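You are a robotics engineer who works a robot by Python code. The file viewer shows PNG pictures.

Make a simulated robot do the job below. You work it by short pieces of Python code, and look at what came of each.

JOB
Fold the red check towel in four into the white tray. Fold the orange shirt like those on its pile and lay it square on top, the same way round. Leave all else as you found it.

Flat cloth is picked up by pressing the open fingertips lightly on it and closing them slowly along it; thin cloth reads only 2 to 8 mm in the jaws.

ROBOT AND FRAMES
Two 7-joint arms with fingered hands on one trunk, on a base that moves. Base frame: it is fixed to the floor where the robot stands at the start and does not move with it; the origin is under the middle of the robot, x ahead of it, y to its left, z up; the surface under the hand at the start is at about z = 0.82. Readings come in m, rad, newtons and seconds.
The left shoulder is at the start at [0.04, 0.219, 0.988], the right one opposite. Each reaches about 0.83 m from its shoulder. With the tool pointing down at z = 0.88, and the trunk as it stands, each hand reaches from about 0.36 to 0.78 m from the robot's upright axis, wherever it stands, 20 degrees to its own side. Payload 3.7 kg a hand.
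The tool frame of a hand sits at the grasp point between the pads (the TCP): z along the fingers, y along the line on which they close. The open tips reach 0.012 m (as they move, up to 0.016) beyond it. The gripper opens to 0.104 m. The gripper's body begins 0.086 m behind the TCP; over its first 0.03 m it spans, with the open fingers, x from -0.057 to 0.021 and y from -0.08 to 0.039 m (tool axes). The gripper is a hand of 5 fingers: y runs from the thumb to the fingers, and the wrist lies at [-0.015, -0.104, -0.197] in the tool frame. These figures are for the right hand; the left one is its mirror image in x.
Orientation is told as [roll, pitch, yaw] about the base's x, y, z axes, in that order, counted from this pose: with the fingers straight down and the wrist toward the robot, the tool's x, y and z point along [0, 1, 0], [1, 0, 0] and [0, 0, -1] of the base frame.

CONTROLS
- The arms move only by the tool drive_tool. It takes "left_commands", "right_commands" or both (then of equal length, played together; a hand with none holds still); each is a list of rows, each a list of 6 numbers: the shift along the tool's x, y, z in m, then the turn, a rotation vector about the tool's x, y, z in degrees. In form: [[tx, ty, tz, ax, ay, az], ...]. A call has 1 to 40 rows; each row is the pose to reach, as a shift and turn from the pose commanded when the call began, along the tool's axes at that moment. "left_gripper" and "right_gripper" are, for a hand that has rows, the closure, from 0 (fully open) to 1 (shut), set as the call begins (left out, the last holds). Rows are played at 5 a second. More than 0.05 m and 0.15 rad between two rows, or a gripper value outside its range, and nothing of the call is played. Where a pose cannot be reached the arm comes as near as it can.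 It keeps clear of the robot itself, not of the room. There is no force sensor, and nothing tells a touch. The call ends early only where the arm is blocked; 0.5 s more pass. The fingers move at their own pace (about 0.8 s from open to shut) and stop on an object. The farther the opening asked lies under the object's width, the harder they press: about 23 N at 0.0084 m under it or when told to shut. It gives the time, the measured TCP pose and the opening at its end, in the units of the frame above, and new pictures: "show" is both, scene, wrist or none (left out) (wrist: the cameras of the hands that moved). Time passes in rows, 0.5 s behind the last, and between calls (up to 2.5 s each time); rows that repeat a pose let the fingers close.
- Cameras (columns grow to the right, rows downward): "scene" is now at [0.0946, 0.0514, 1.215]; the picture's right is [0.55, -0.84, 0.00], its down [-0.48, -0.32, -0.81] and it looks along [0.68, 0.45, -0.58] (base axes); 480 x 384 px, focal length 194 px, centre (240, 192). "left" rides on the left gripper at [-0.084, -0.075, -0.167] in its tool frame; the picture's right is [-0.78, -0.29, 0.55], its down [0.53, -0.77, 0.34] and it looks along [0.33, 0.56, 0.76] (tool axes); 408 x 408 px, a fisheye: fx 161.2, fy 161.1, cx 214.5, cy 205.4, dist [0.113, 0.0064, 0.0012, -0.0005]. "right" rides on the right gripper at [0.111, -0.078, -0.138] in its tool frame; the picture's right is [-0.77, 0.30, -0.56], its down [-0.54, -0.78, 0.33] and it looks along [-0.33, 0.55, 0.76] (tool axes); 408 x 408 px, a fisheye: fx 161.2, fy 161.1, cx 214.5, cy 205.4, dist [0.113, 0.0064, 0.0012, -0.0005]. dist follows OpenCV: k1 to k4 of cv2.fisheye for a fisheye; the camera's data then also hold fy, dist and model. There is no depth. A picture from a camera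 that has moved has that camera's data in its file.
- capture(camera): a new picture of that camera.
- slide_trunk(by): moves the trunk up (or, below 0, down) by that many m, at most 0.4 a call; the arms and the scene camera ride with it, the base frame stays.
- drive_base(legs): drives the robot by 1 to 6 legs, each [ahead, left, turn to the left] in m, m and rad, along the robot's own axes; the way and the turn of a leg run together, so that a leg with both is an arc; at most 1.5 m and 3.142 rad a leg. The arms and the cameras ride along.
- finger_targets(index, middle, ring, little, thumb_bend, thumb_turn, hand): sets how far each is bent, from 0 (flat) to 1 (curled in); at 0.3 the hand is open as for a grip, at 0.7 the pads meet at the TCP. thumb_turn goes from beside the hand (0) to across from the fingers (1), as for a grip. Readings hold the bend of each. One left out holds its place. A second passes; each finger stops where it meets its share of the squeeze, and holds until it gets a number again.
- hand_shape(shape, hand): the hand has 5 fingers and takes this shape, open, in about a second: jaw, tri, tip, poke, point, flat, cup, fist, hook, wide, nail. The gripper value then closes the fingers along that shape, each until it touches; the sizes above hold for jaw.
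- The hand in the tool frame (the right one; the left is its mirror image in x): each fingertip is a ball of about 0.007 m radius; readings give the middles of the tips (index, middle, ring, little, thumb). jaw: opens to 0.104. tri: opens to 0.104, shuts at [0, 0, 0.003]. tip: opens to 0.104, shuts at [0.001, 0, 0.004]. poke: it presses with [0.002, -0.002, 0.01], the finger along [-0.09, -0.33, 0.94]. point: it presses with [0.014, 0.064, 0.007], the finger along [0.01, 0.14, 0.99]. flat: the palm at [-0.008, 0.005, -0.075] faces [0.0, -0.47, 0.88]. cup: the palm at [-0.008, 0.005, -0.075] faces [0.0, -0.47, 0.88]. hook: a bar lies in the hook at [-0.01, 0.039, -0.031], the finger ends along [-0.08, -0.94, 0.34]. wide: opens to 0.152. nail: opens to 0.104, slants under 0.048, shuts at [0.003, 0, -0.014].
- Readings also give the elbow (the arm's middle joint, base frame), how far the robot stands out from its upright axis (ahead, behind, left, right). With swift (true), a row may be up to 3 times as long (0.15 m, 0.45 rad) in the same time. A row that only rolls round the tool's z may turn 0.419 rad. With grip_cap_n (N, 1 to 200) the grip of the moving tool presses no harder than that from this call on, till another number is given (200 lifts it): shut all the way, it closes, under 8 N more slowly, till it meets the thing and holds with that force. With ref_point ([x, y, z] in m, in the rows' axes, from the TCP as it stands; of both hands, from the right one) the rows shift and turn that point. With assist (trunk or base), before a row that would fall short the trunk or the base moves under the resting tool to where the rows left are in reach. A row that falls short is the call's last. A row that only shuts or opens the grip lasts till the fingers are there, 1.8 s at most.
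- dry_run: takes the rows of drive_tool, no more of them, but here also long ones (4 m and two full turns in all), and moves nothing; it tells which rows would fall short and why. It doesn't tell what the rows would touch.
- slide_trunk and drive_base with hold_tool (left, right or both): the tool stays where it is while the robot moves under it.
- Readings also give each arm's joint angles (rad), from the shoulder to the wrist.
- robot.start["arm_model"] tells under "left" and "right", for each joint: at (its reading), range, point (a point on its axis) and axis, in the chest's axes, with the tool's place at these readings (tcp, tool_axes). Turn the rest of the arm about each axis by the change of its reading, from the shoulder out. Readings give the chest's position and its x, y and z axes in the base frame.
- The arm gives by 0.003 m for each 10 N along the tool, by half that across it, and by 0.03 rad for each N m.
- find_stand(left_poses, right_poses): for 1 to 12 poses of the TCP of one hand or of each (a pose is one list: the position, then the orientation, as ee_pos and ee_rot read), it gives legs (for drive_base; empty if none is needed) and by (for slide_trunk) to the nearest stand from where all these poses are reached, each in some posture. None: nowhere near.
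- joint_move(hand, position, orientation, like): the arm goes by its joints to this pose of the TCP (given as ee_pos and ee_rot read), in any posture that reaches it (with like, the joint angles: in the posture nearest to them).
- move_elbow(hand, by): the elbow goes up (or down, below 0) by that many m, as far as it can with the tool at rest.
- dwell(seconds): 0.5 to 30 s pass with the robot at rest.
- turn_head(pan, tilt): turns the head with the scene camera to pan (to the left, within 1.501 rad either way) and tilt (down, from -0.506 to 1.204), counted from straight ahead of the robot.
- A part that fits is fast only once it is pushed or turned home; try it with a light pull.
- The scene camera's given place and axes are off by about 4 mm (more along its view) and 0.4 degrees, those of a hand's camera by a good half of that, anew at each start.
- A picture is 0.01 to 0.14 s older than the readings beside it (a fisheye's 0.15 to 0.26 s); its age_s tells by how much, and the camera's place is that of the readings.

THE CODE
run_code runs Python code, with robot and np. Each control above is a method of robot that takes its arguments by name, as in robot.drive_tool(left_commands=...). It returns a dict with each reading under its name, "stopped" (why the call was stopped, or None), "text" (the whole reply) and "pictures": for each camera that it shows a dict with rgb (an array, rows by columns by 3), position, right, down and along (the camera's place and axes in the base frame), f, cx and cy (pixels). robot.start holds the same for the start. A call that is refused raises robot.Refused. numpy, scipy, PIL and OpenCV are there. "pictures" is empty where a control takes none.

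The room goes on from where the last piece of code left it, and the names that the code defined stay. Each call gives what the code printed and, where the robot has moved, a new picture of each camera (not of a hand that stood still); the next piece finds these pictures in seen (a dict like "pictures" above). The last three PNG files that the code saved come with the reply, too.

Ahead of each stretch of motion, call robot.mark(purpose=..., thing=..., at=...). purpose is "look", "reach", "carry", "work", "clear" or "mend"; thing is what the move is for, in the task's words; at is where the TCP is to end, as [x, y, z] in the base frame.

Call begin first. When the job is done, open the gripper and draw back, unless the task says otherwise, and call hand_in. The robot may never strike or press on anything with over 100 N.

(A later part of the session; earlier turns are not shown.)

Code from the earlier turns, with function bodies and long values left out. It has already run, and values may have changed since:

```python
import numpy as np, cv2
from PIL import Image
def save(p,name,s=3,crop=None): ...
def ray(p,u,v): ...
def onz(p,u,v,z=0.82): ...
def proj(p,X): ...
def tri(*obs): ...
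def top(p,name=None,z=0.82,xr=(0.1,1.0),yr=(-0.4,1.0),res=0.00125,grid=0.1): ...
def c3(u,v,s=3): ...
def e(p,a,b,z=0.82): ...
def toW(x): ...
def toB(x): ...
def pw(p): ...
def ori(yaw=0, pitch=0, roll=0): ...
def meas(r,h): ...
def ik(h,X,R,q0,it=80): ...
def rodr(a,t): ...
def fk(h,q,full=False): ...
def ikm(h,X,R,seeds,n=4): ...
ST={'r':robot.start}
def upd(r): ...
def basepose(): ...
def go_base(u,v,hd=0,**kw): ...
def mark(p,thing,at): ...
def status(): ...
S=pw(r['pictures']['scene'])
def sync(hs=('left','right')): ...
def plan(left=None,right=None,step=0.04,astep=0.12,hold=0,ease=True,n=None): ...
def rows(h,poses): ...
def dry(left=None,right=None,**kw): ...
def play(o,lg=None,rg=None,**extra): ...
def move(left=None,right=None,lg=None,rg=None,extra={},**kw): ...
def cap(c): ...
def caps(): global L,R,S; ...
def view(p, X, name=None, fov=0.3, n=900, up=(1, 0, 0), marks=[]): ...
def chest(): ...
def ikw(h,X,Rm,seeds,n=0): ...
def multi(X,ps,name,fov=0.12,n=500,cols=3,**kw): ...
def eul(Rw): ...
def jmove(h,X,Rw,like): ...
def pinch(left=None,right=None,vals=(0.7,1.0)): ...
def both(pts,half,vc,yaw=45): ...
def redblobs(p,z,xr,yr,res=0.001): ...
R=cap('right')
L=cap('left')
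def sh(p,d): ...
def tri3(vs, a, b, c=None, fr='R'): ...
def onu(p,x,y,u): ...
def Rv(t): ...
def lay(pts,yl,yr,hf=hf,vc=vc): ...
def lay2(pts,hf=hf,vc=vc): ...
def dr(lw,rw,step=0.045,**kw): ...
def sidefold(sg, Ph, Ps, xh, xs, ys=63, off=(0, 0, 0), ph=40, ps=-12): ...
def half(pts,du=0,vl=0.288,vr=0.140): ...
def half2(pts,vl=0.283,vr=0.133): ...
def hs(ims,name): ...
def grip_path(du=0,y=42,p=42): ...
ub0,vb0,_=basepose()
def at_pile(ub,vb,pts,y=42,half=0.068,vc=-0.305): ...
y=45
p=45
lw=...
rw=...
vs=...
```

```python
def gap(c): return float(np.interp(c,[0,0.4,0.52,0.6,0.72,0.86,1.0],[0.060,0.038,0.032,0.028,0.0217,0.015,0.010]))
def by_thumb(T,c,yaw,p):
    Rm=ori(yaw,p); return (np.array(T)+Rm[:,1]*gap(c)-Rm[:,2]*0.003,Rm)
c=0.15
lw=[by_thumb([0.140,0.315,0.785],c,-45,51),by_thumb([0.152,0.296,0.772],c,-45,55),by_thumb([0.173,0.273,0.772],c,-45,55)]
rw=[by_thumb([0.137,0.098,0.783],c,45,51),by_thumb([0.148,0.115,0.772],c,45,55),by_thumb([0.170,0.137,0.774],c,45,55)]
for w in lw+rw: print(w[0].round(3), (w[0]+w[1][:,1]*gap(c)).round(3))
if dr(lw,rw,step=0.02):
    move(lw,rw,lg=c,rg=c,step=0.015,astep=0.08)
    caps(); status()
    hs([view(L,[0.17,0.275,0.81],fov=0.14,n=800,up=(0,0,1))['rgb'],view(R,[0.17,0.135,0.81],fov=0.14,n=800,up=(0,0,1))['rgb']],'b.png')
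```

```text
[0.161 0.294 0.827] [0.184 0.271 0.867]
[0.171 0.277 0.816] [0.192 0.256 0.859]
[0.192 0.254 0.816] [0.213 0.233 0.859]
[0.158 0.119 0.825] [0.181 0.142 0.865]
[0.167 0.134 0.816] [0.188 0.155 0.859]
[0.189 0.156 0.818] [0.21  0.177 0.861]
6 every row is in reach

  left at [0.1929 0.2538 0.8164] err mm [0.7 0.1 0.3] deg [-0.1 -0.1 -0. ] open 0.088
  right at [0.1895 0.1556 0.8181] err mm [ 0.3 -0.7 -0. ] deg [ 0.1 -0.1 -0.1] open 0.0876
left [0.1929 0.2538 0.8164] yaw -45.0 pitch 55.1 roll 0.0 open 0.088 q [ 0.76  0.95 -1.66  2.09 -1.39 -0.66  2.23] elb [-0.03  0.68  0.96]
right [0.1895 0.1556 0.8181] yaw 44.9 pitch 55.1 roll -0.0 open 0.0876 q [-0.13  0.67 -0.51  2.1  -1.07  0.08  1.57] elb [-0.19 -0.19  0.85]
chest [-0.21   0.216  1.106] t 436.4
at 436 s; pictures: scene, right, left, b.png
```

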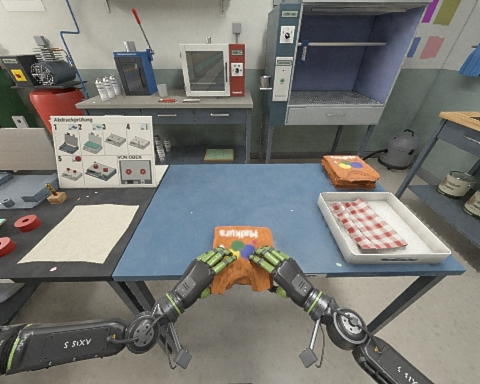

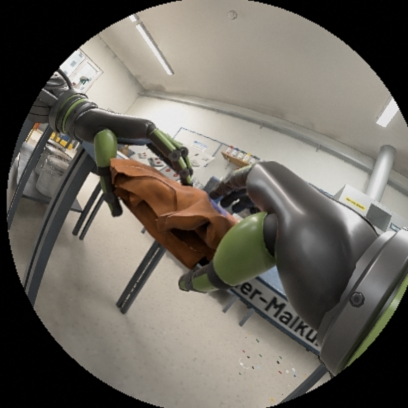

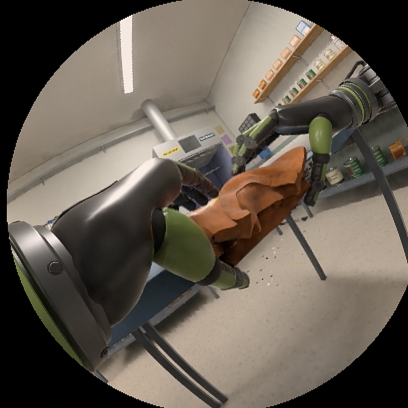

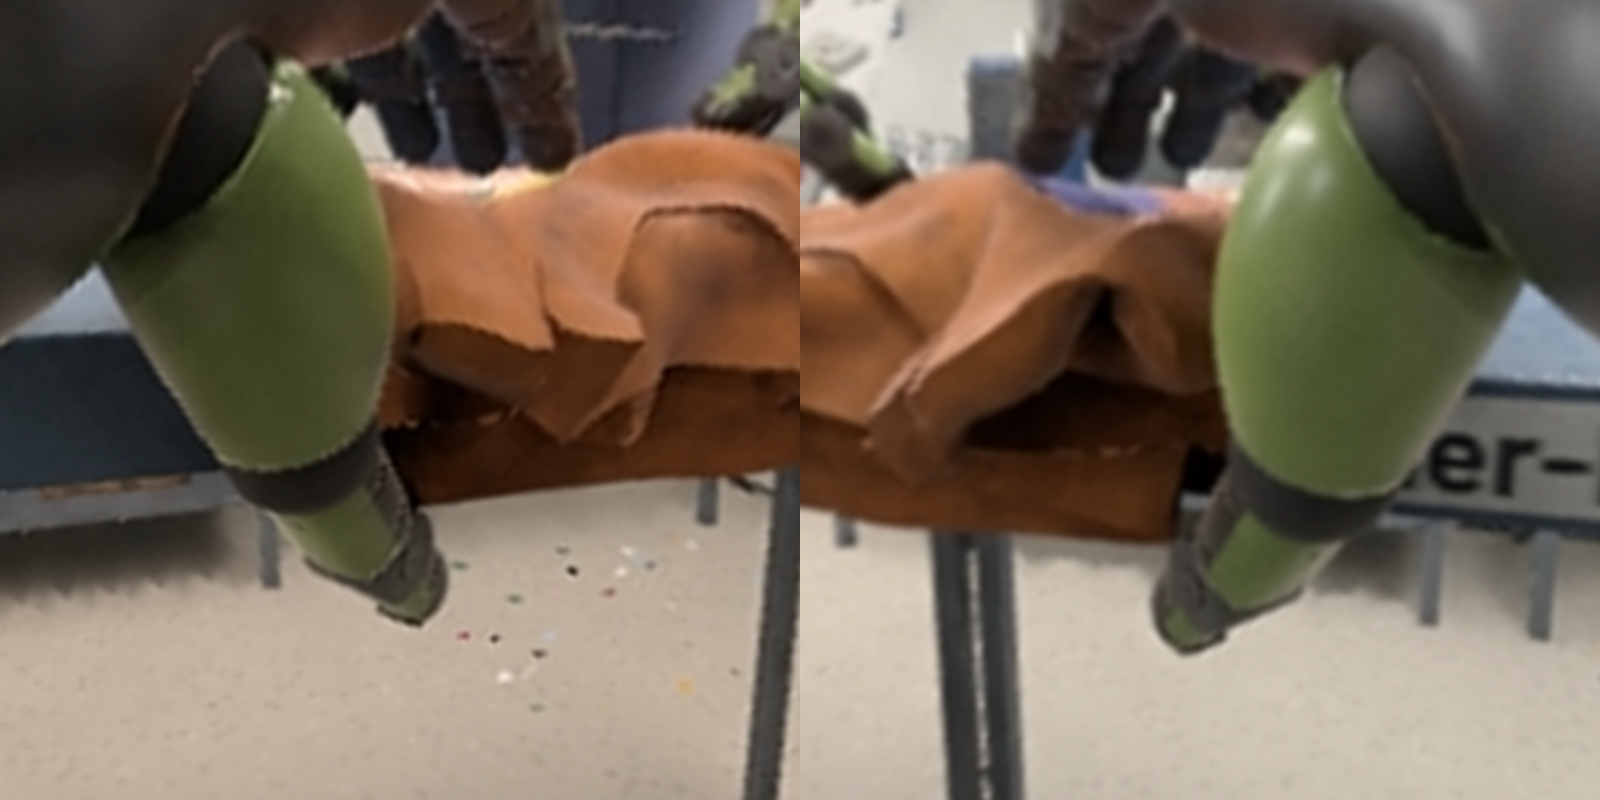

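```python
c=0.38
move([by_thumb([0.172,0.268,0.794],c,-45,55)],[by_thumb([0.169,0.144,0.794],c,45,55)],lg=c,rg=c,n=2)
c=0.62
move([by_thumb([0.170,0.268,0.814],c,-45,53)],[by_thumb([0.166,0.144,0.812],c,45,53)],lg=c,rg=c,n=2)
caps()
hs([view(L,[0.17,0.265,0.82],fov=0.14,n=800,up=(0,0,1))['rgb'],view(R,[0.17,0.145,0.82],fov=0.14,n=800,up=(0,0,1))['rgb']],'b.png')
hs([view(R,[0.17,0.265,0.82],fov=0.14,n=700,up=(0,0,1))['rgb'],view(L,[0.17,0.145,0.82],fov=0.14,n=700,up=(0,0,1))['rgb']],'a.png')
```

```text
left at [0.1839 0.2539 0.8274] err mm [-2.2  0.  -0.3] deg [-0.   0.2 -0.2] open 0.0422
  right at [0.1827 0.158  0.8275] err mm [-0.5 -0.1 -0.2] deg [ 0.1 -0.1 -0.1] open 0.0704
  left at [0.1803 0.2583 0.8376] err mm [0.5 0.1 0.3] deg [ 0.1  0.2 -0. ] open 0.0392
  right at [0.1759 0.1532 0.836 ] err mm [ 0.1 -0.6  0.7] deg [-0.   0.  -0.3] open 0.0254
at 438 s; pictures: scene, right, left, b.png, a.png
```

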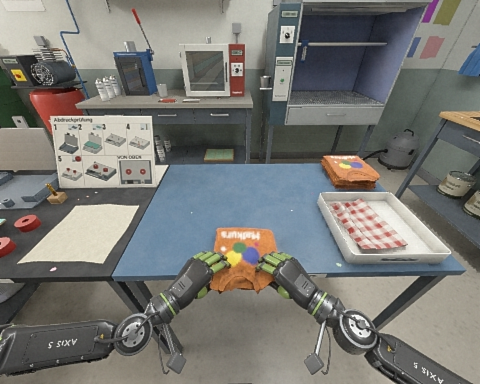

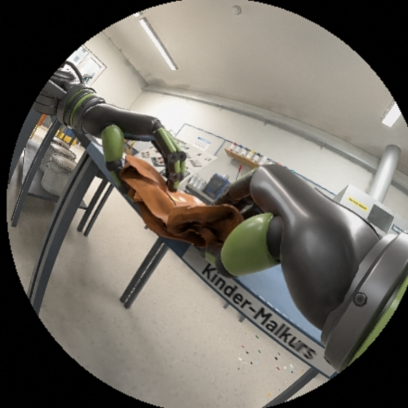

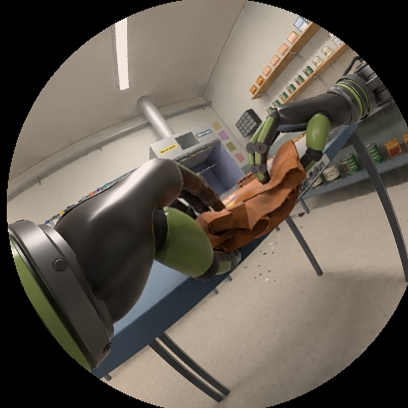

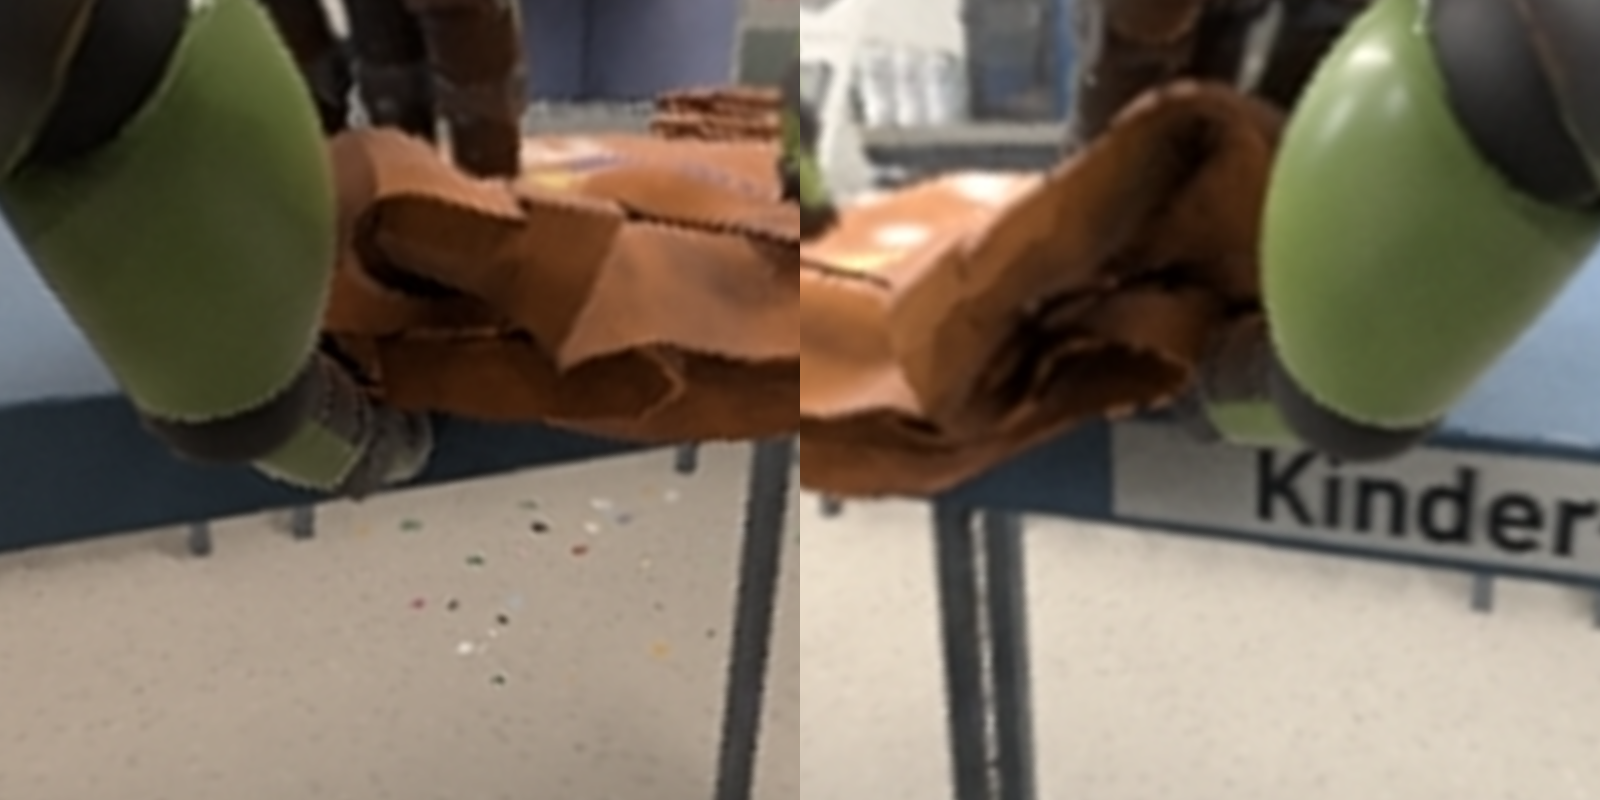

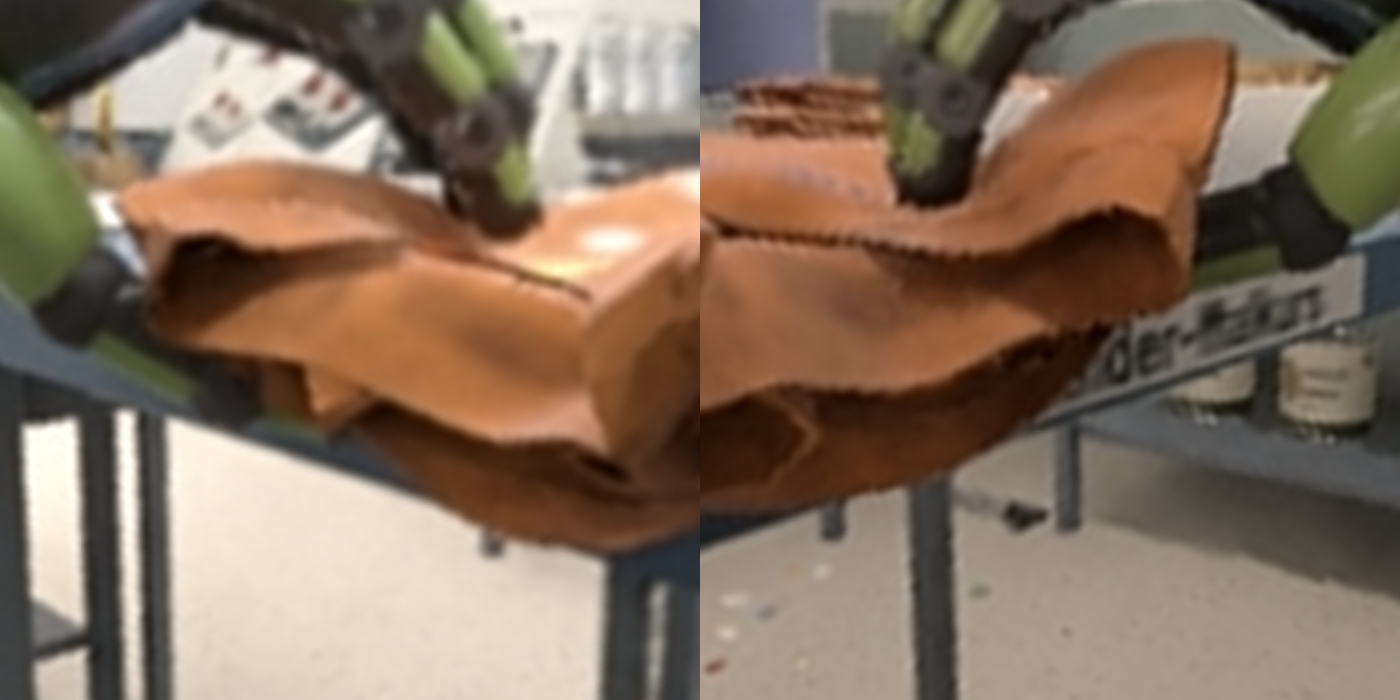

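```python
HL=np.array([0.176,0.261,0.840]); HR=np.array([0.173,0.151,0.837])
move([(HL,ori(-45,52))],[(HR,ori(45,52))],lg=1,rg=1,n=2)
mark('carry','orange shirt',[0.59,-0.25,0.90])
move([(HL+[0.004,0.001,0.03],ori(-45,51)),(HL+[0.03,0.002,0.08],ori(-45,50))],[(HR+[0.007,-0.001,0.03],ori(45,51)),(HR+[0.033,-0.002,0.08],ori(45,50))],step=0.02)
caps(); save(S,'s.png',2.5)
multi([0.23,0.205,0.88],[L,R,S],'h.png',fov=0.26,n=600,cols=3,up=(0,0,1));
```

```text
left at [0.1768 0.2608 0.84  ] err mm [ 0.8 -0.2 -0. ] deg [-0.2 -0.1 -0. ] open 0.0176
  right at [0.1736 0.1508 0.8372] err mm [ 0.6 -0.2  0.2] deg [ 0.2 -0.2 -0.2] open 0.0132
  left at [0.2067 0.2626 0.9204] err mm [ 0.7 -0.4  0.4] deg [-0.1 -0.  -0.1] open 0.0
  right at [0.2063 0.1486 0.9169] err mm [ 0.3 -0.4 -0.1] deg [-0.   0.1  0.2] open 0.0032
at 441 s; pictures: scene, right, left, s.png, h.png
```

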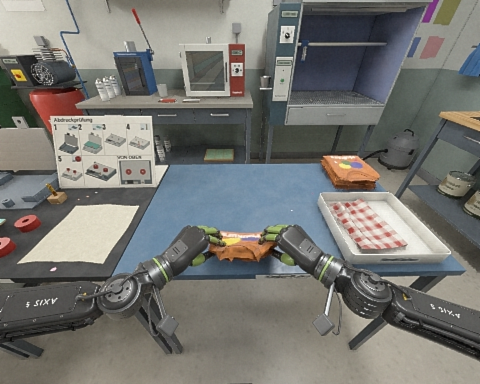

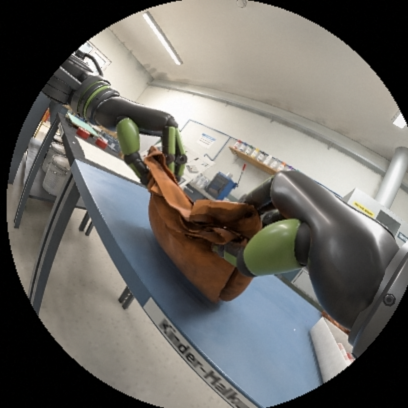

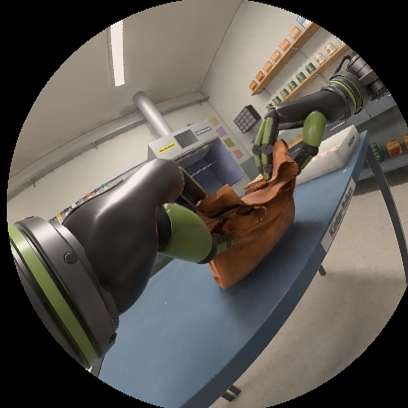

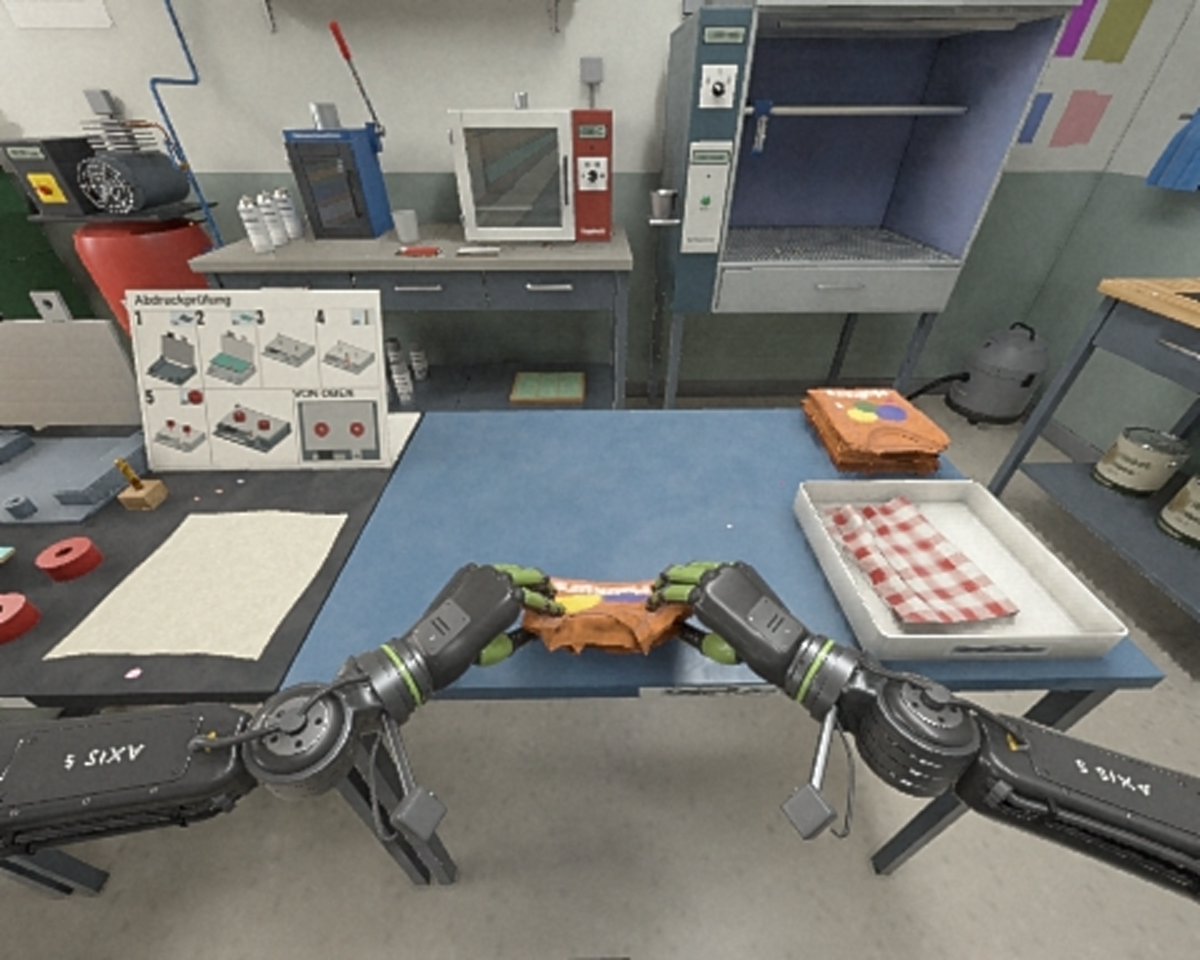

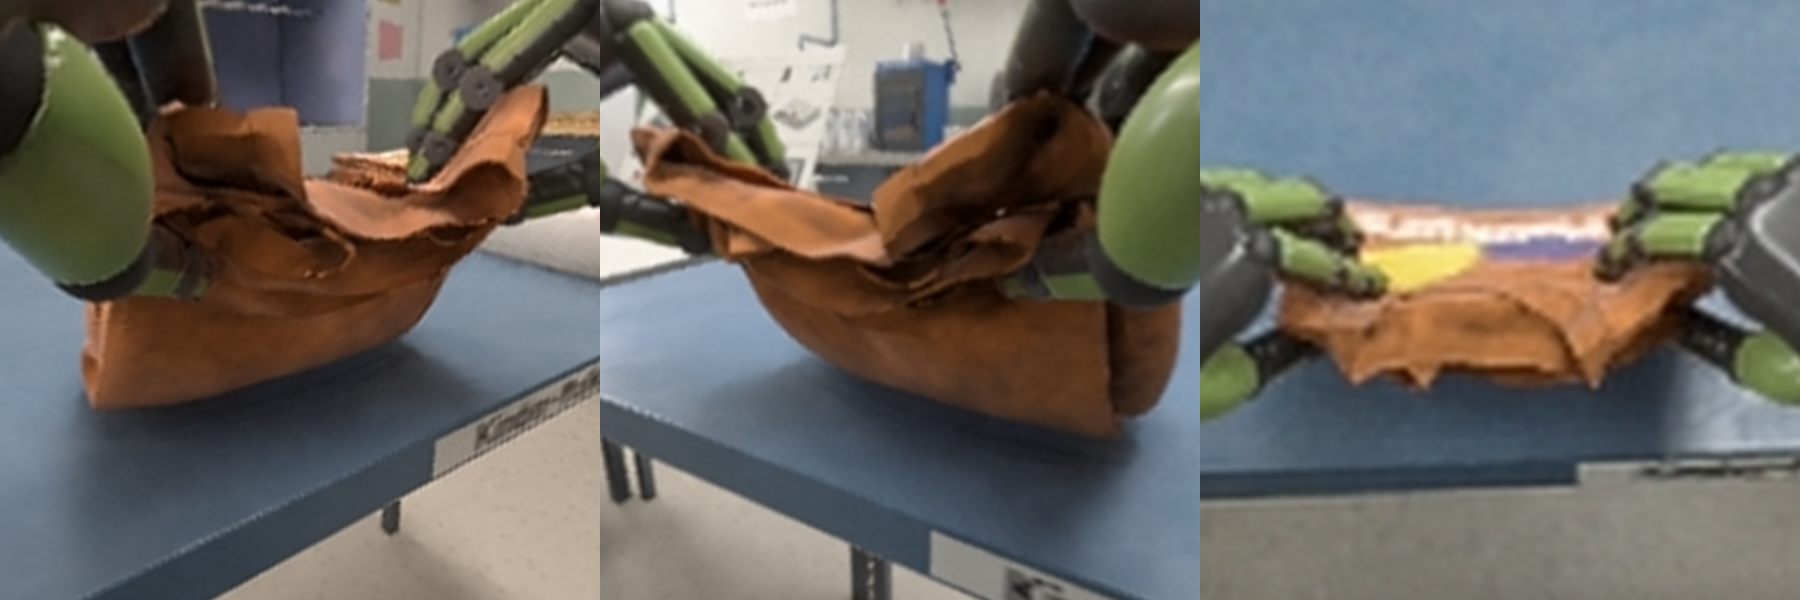

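```python
for x,y in ((873,862),(888,872),(880,868)): print(onz(S,x/2.5,y/2.5,0.0).round(3))
print(onz(S,1163/2.5,676/2.5,0.82))
status()
ub0,vb0,_=basepose()
def at_pile(ub,vb,pts,y=45,half=0.058,vc=-0.305):
    o=np.array([ub0-ub,vb0-vb,0])
    return [(np.array([u,vc+half,z+0.0035])+o,ori(-y,p)) for u,z,p in pts],[(np.array([u,vc-half,z])+o,ori(y,p)) for u,z,p in pts]
for ub,vb in ((-0.05,-0.20),(-0.07,-0.24),(-0.04,-0.17)):
    lw,rw=at_pile(ub,vb,[(0.5,1.08,50),(0.70,1.06,50),(0.66,0.99,50),(0.595,0.915,48)])
    print(ub,vb); dr(lw,rw)
```

```text
[ 0.225 -0.392  0.   ]
[ 0.207 -0.416  0.   ]
[ 0.215 -0.402  0.   ]
[ 0.1919359  -0.42027617  0.82      ]
left [0.2067 0.2626 0.9204] yaw -45.0 pitch 50.1 roll -0.1 open 0.0 q [ 1.09  1.07 -1.64  2.36 -0.7  -0.56  1.82] elb [-0.02  0.7   1.03]
right [0.2063 0.1486 0.9169] yaw 45.1 pitch 49.9 roll 0.1 open 0.0032 q [ 0.58  1.08 -1.07  2.35 -0.43 -0.36  1.43] elb [-0.07 -0.28  0.98]
chest [-0.209  0.215  1.107] t 441.4
-0.05 -0.2
18 every row is in reach

-0.07 -0.24
18 every row is in reach

-0.04 -0.17
19 every row is in reach
at 442 s; pictures: scene
```

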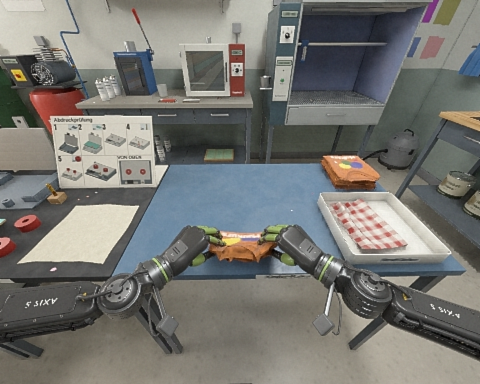

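```python
mark('carry','orange shirt',[0.59,-0.25,0.90])
move([([0.26,0.255,1.0035],ori(-45,50)),([0.36,0.222,1.0735],ori(-45,50))],[([0.26,0.139,1.0],ori(45,50)),([0.36,0.106,1.07],ori(45,50))],step=0.03)
caps()
multi([0.40,0.165,1.0],[L,R,S],'h0.png',fov=0.32,n=600,cols=3,up=(0,0,1))
go_base(-0.06,-0.20,0); sync(); status()
caps(); save(S,'s.png',2.5)
multi([0.60,-0.28,0.95],[L,R,S],'h.png',fov=0.4,n=600,cols=3,up=(0,0,1));
```

```text
left at [0.3602 0.2226 1.0737] err mm [0.2 0.6 0.2] deg [-0.1 -0.1 -0.1] open 0.0
  right at [0.36   0.1062 1.0692] err mm [-0.   0.2 -0.8] deg [0.1 0.1 0. ] open 0.003
base [-0.059 -0.202  0.002]
left [ 0.509  -0.195   1.0735] yaw -45.0 pitch 50.0 roll 0.0 open 0.0 q [ 1.72  0.78 -1.72  1.91  0.03 -0.33  1.65] elb [0.22 0.22 1.14]
right [ 0.5094 -0.3118  1.0689] yaw 44.8 pitch 50.1 roll 0.4 open 0.003 q [ 1.65  1.03 -1.64  1.9   0.5  -0.08  1.11] elb [ 0.16 -0.68  1.12]
chest [-0.059 -0.204  1.108] t 448.6
at 449 s; pictures: scene, right, left, h0.png, s.png, h.png
```

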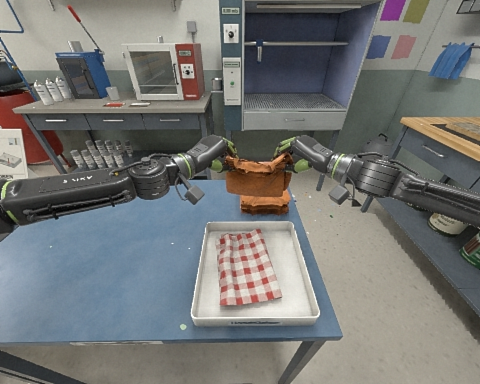

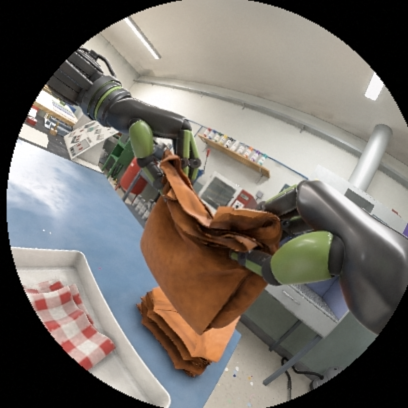

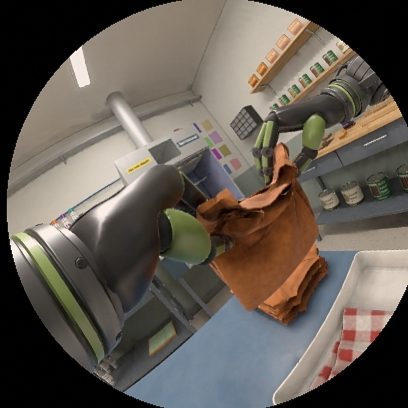

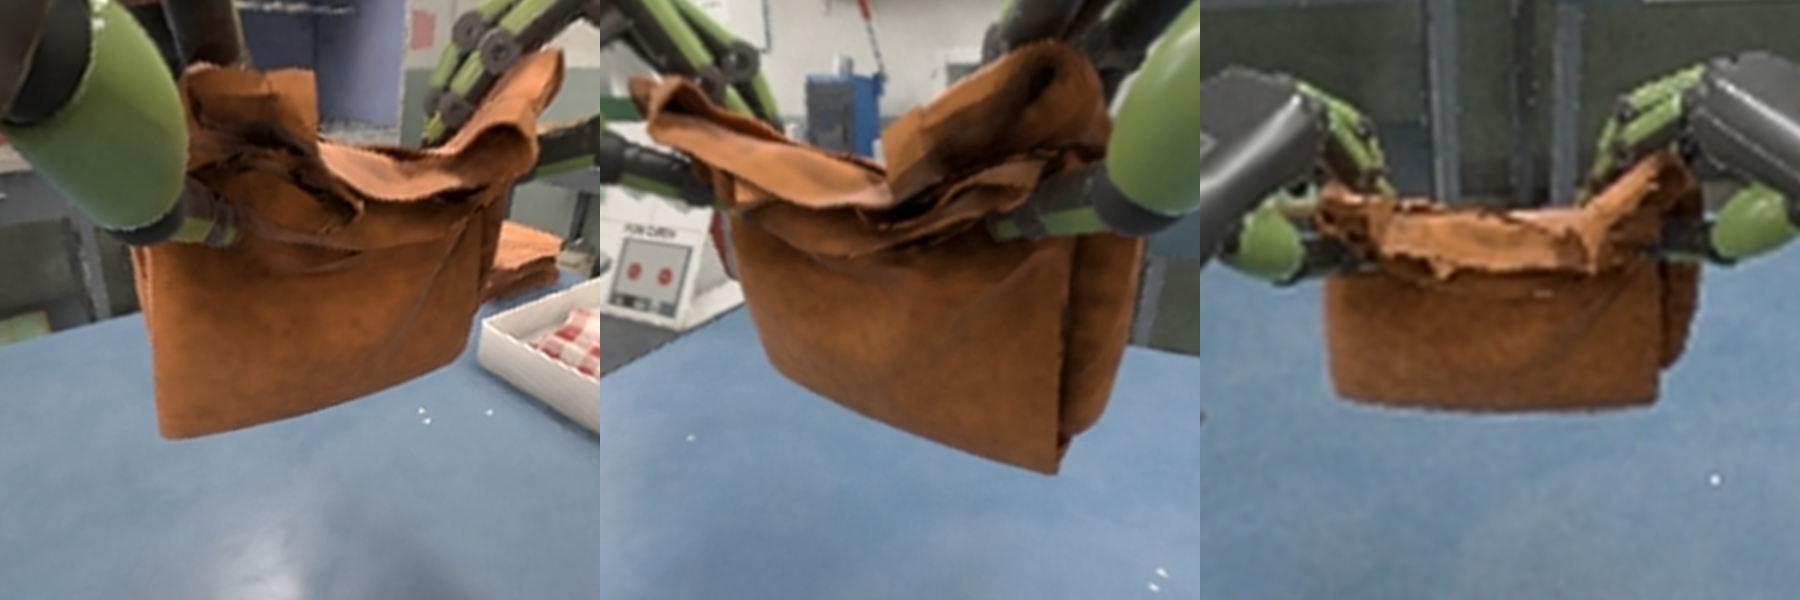

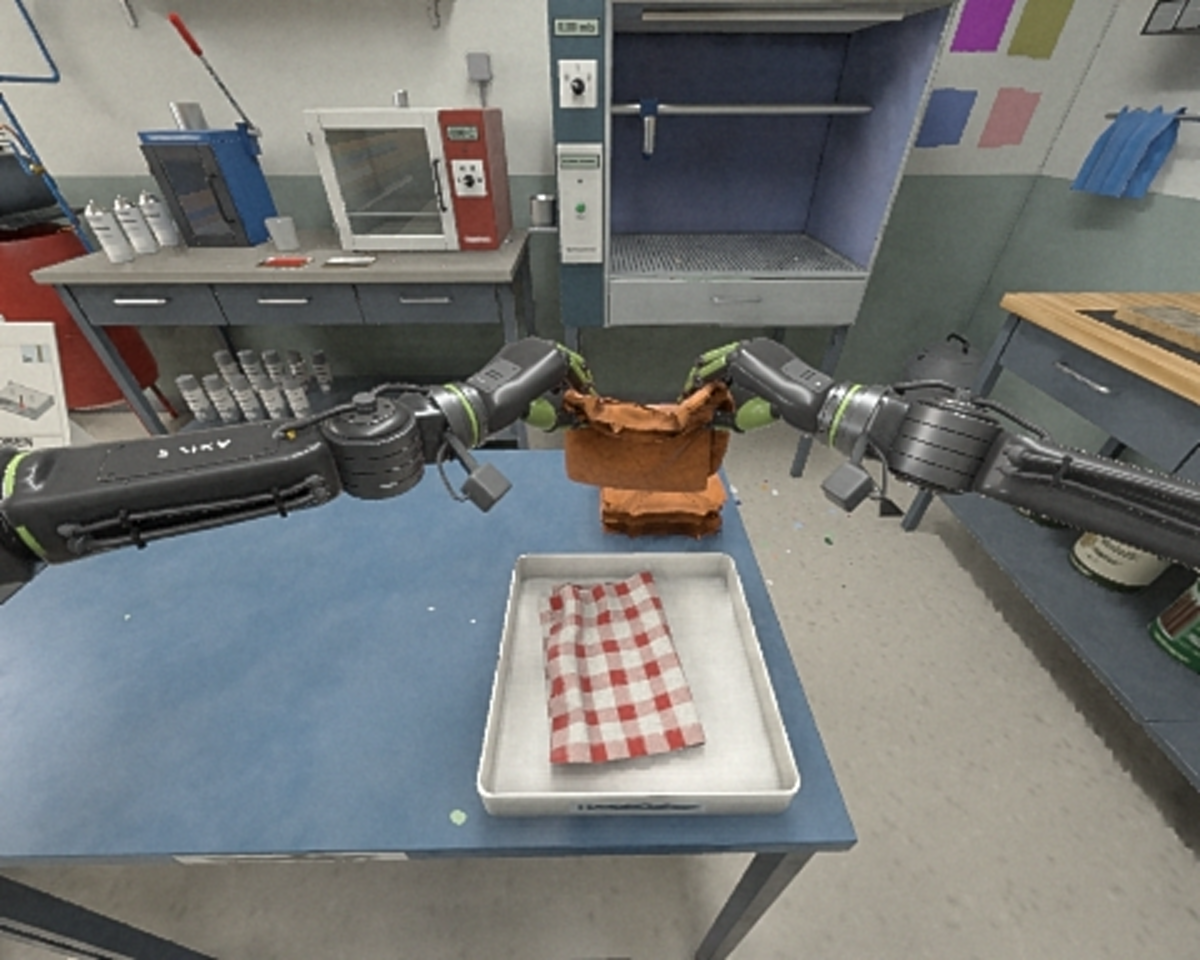

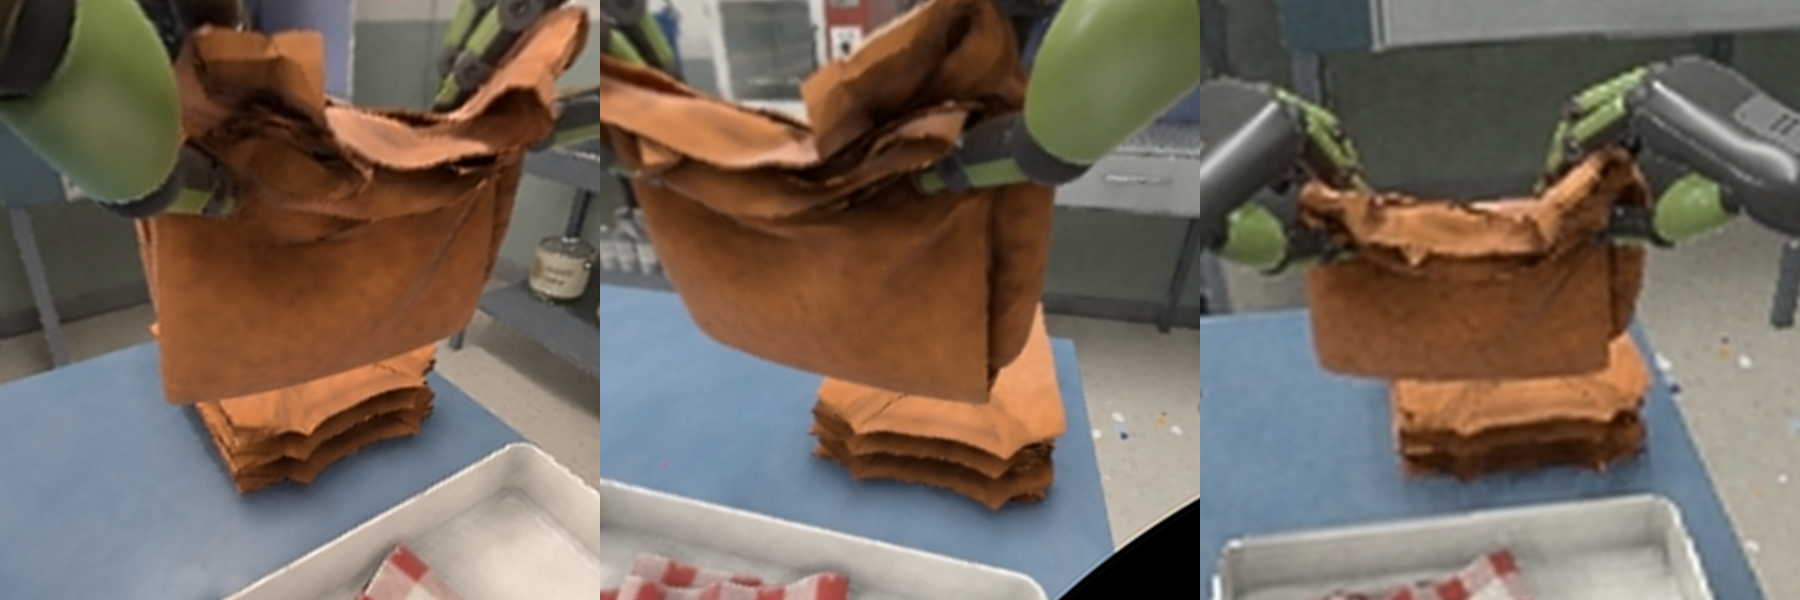

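```python
vs=multi([0.60,-0.28,0.95],[L,R,S],'h.png',fov=0.32,n=900,cols=2,up=(0,0,1))
for p in (L,R,S): print(np.round(p['position'],3))
```

```text
[ 0.349 -0.132  1.114]
[ 0.338 -0.339  1.095]
[ 0.049 -0.204  1.331]
at 449 s; pictures: h.png
```

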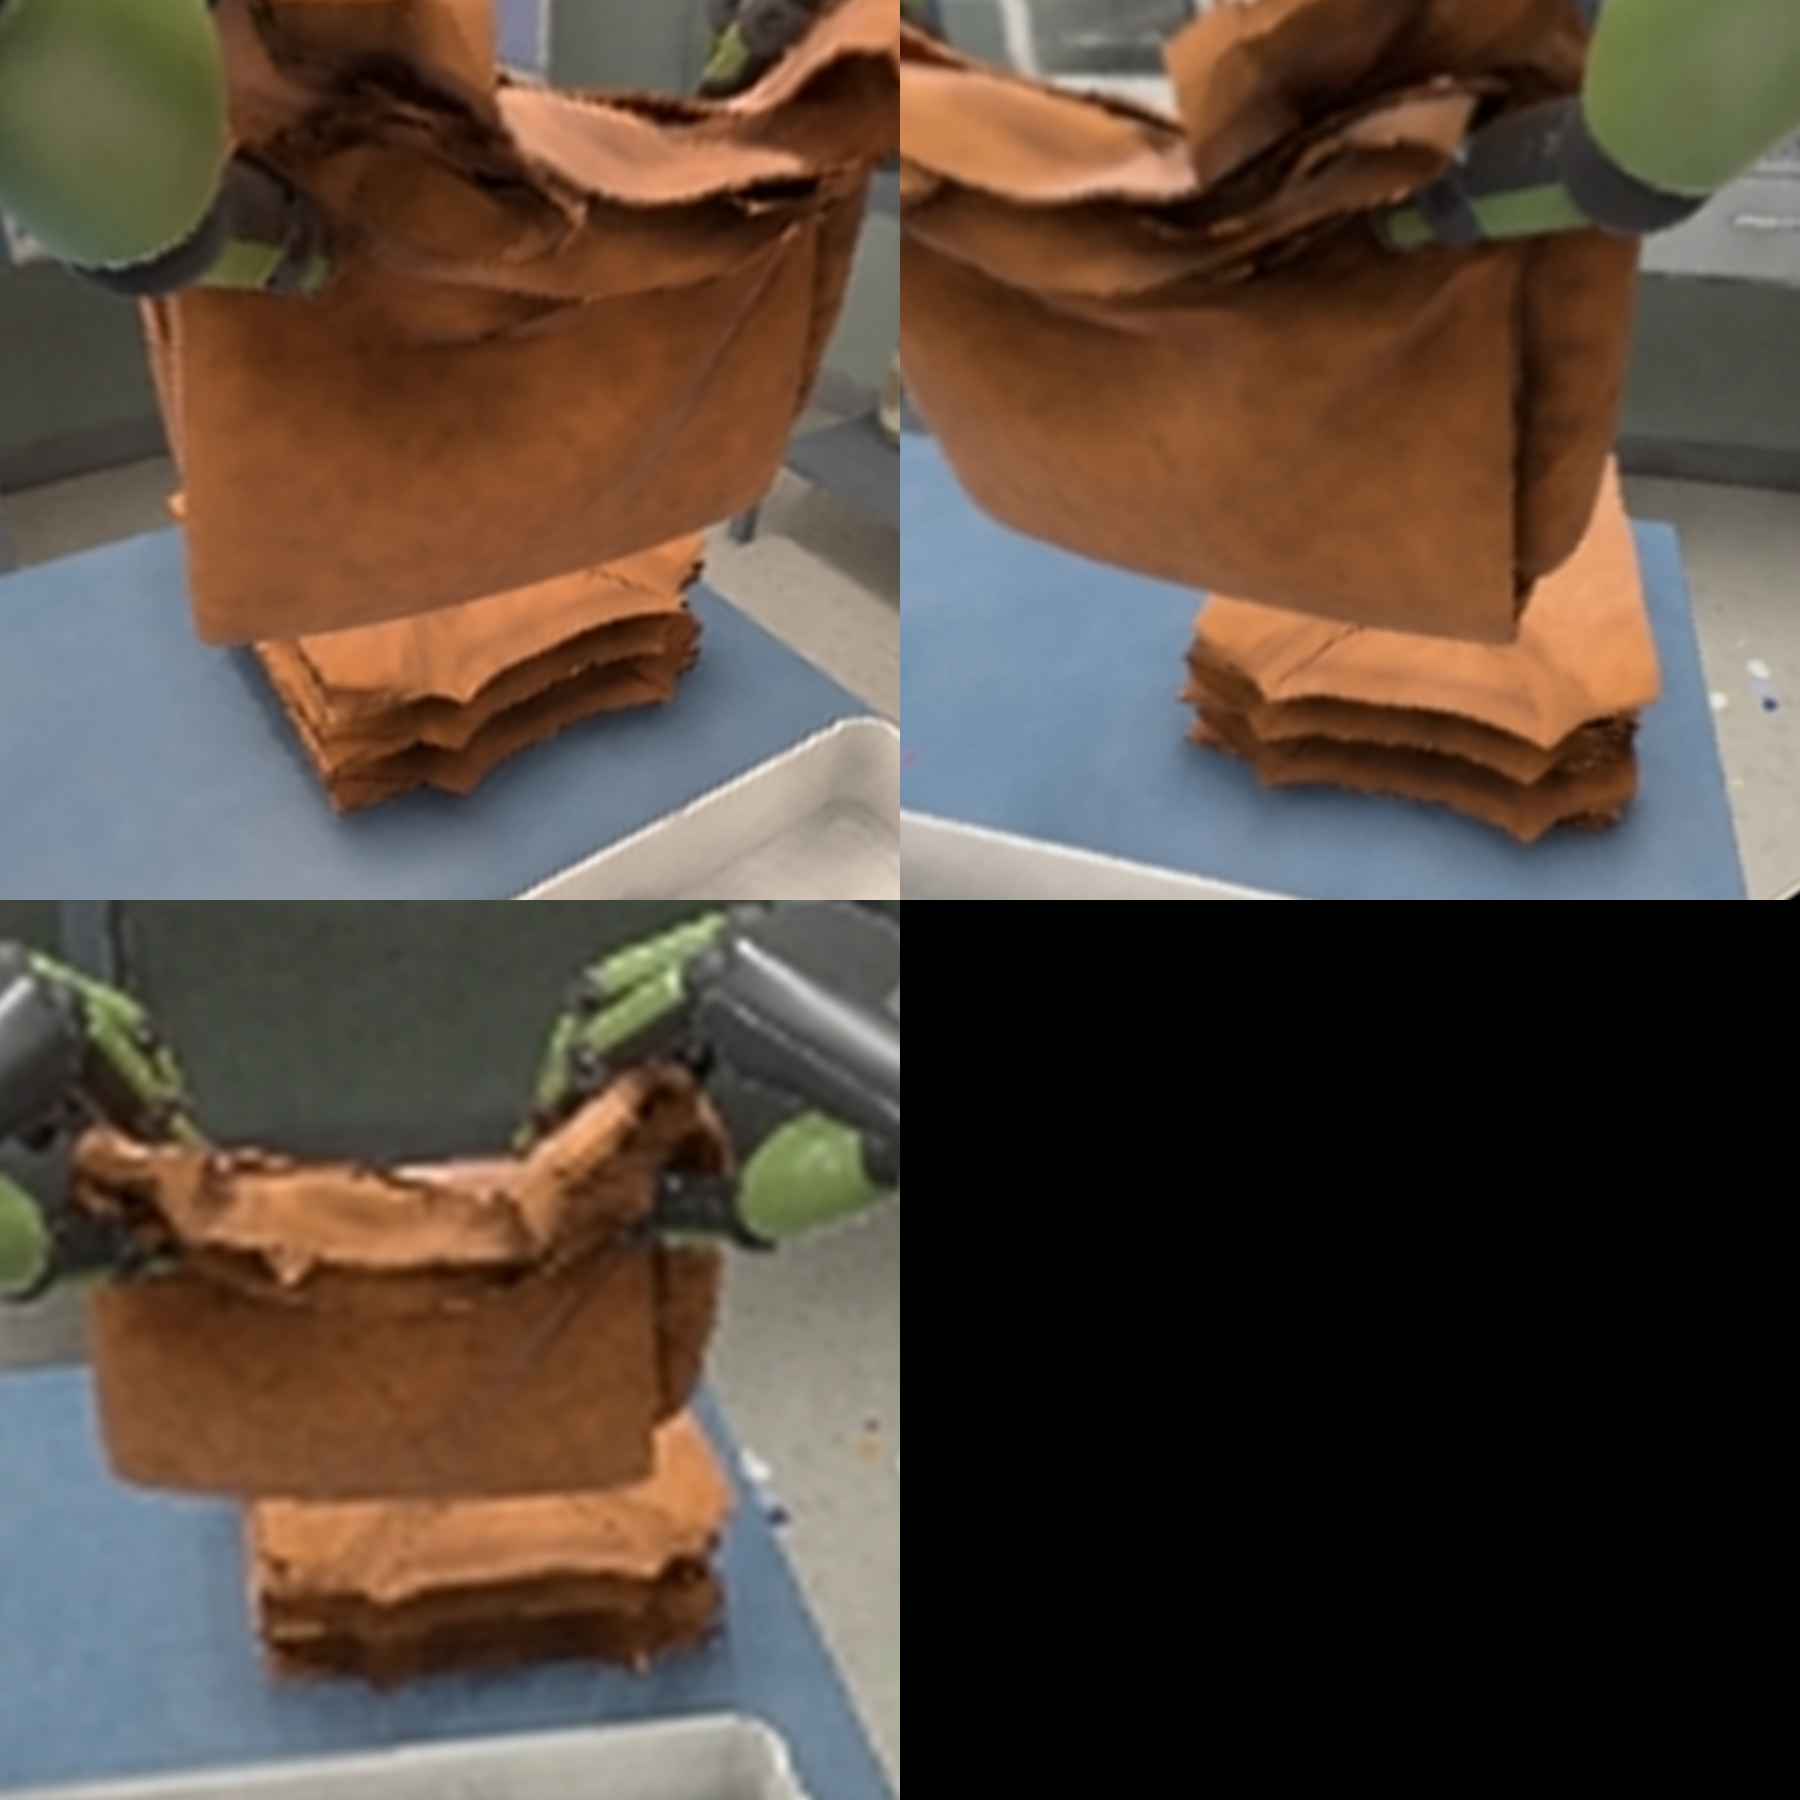

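```python
def t2(a,b,c=None):
    r=tri((vs[0],*a),(vs[1],*b))
    return r if c is None else (r,tri((vs[0],*a),(vs[1],*b),(sh(vs[2],[0.003,-0.007,0]),*c)))
print('packet L',t2((203,640),(85,515),(115,578)))
print('packet R',t2((755,512),(617,642),(652,575)))
print('pile CL',t2((468,700),(365,700),(385,700)))
print('pile CR',t2((684,607),(648,747),(655,675)))
print('pile NL',t2((325,685),(295,625),(250,650)))
print('pile NR',t2((703,537),(760,695),(735,610)))
print('pile bottom CL',t2((465,793),(365,783)))
print('pile bottom NL',t2((340,810),(285,738)))
print('far L',onz(vs[0],170,497,0.882),'far R',onz(vs[1],712,455,0.882))
```

```text
packet L ((array([ 0.5428, -0.1726,  0.9474]), [0.0036, 0.0036]), (array([ 0.5441, -0.1714,  0.9479]), [0.0028, 0.0048, 0.003]))
packet R ((array([ 0.5153, -0.3436,  0.9482]), [0.0018, 0.0018]), (array([ 0.5157, -0.3423,  0.9506]), [0.0003, 0.0041, 0.0044]))
pile CL ((array([ 0.5528, -0.2606,  0.8754]), [0.003, 0.003]), (array([ 0.5529, -0.2593,  0.8768]), [0.0022, 0.0043, 0.0031]))
pile CR ((array([ 0.5508, -0.3584,  0.8779]), [0.003, 0.003]), (array([ 0.5498, -0.3562,  0.8802]), [0.0022, 0.0043, 0.0029]))
pile NL ((array([ 0.5858, -0.2209,  0.8746]), [0.0028, 0.0028]), (array([ 0.5872, -0.2174,  0.8754]), [0.0039, 0.0052, 0.007]))
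pile NR ((array([ 0.5801, -0.3955,  0.8807]), [0.0029, 0.0029]), (array([ 0.5785, -0.3929,  0.8832]), [0.0022, 0.0041, 0.0027]))
pile bottom CL (array([ 0.5515, -0.2587,  0.8325]), [0.0019, 0.0019])
pile bottom NL (array([ 0.5723, -0.2176,  0.8257]), [0.0027, 0.0027])
far L [ 0.73166305 -0.20732228  0.882     ] far R [ 0.74706995 -0.38546524  0.882     ]
at 449 s; pictures: none, as the robot has not moved
```

```python
ub0,vb0,_=basepose()
def pilepath(pts,ub=None,vb=None,y=45,half=0.058):
    o=np.zeros(3) if ub is None else np.array([ub0-ub,vb0-vb,0])
    return [(np.array([u-0.002,v+half,z+0.0035])+o,ori(-y,p)) for u,v,z,p in pts],[(np.array([u+0.002,v-half,z])+o,ori(y,p)) for u,v,z,p in pts]
PTS=[(0.63,-0.28,1.06,50),(0.742,-0.293,1.035,52),(0.742,-0.293,1.0,52),(0.69,-0.297,0.965,51),(0.64,-0.301,0.935,50),(0.60,-0.304,0.912,50)]
for ub,vb in ((None,None),(-0.04,-0.19),(-0.02,-0.18)):
    print(ub,vb); dr(*pilepath(PTS,ub,vb),step=0.03)
```

```text
None None
17 left hand would fall short: row 9, 10, 11 (row 9: the arm is stretched; short by 0.012 m and 0.0 rad; another posture of the arm reaches the last pose; with assist the robot looks for a place from which the rows are in reach)
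right hand would fall short: row 9, 10, 11 (row 9: the arm is stretched; short by 0.019 m and 0.017 rad; another posture of the arm reaches the last pose; with assist the robot looks for a place from which the rows are in reach)

-0.04 -0.19
16 every row is in reach

-0.02 -0.18
16 every row is in reach
at 449 s; pictures: scene
```

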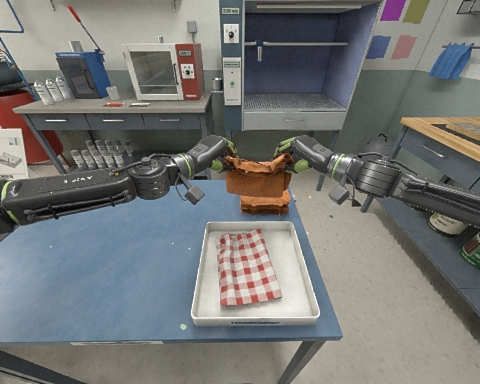

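```python
go_base(-0.03,-0.19,0); sync()
lw,rw=pilepath([(0.63,-0.275,1.06,50),(0.738,-0.293,1.025,52)])
if dr(lw,rw,step=0.03):
    move(lw,rw,step=0.025)
    caps()
    vs=multi([0.73,-0.30,0.92],[L,R,S],'h.png',fov=0.30,n=900,cols=2,up=(0,0,1))
```

```text
base [-0.031 -0.193 -0.002]
9 every row is in reach

  left at [ 0.736  -0.2352  1.0292] err mm [ 0.  -0.2  0.7] deg [ 0.1 -0.1  0. ] open 0.0
  right at [ 0.7398 -0.351   1.0253] err mm [-0.2  0.   0.3] deg [-0.1  0.1 -0.1] open 0.003
at 454 s; pictures: scene, right, left, h.png
```

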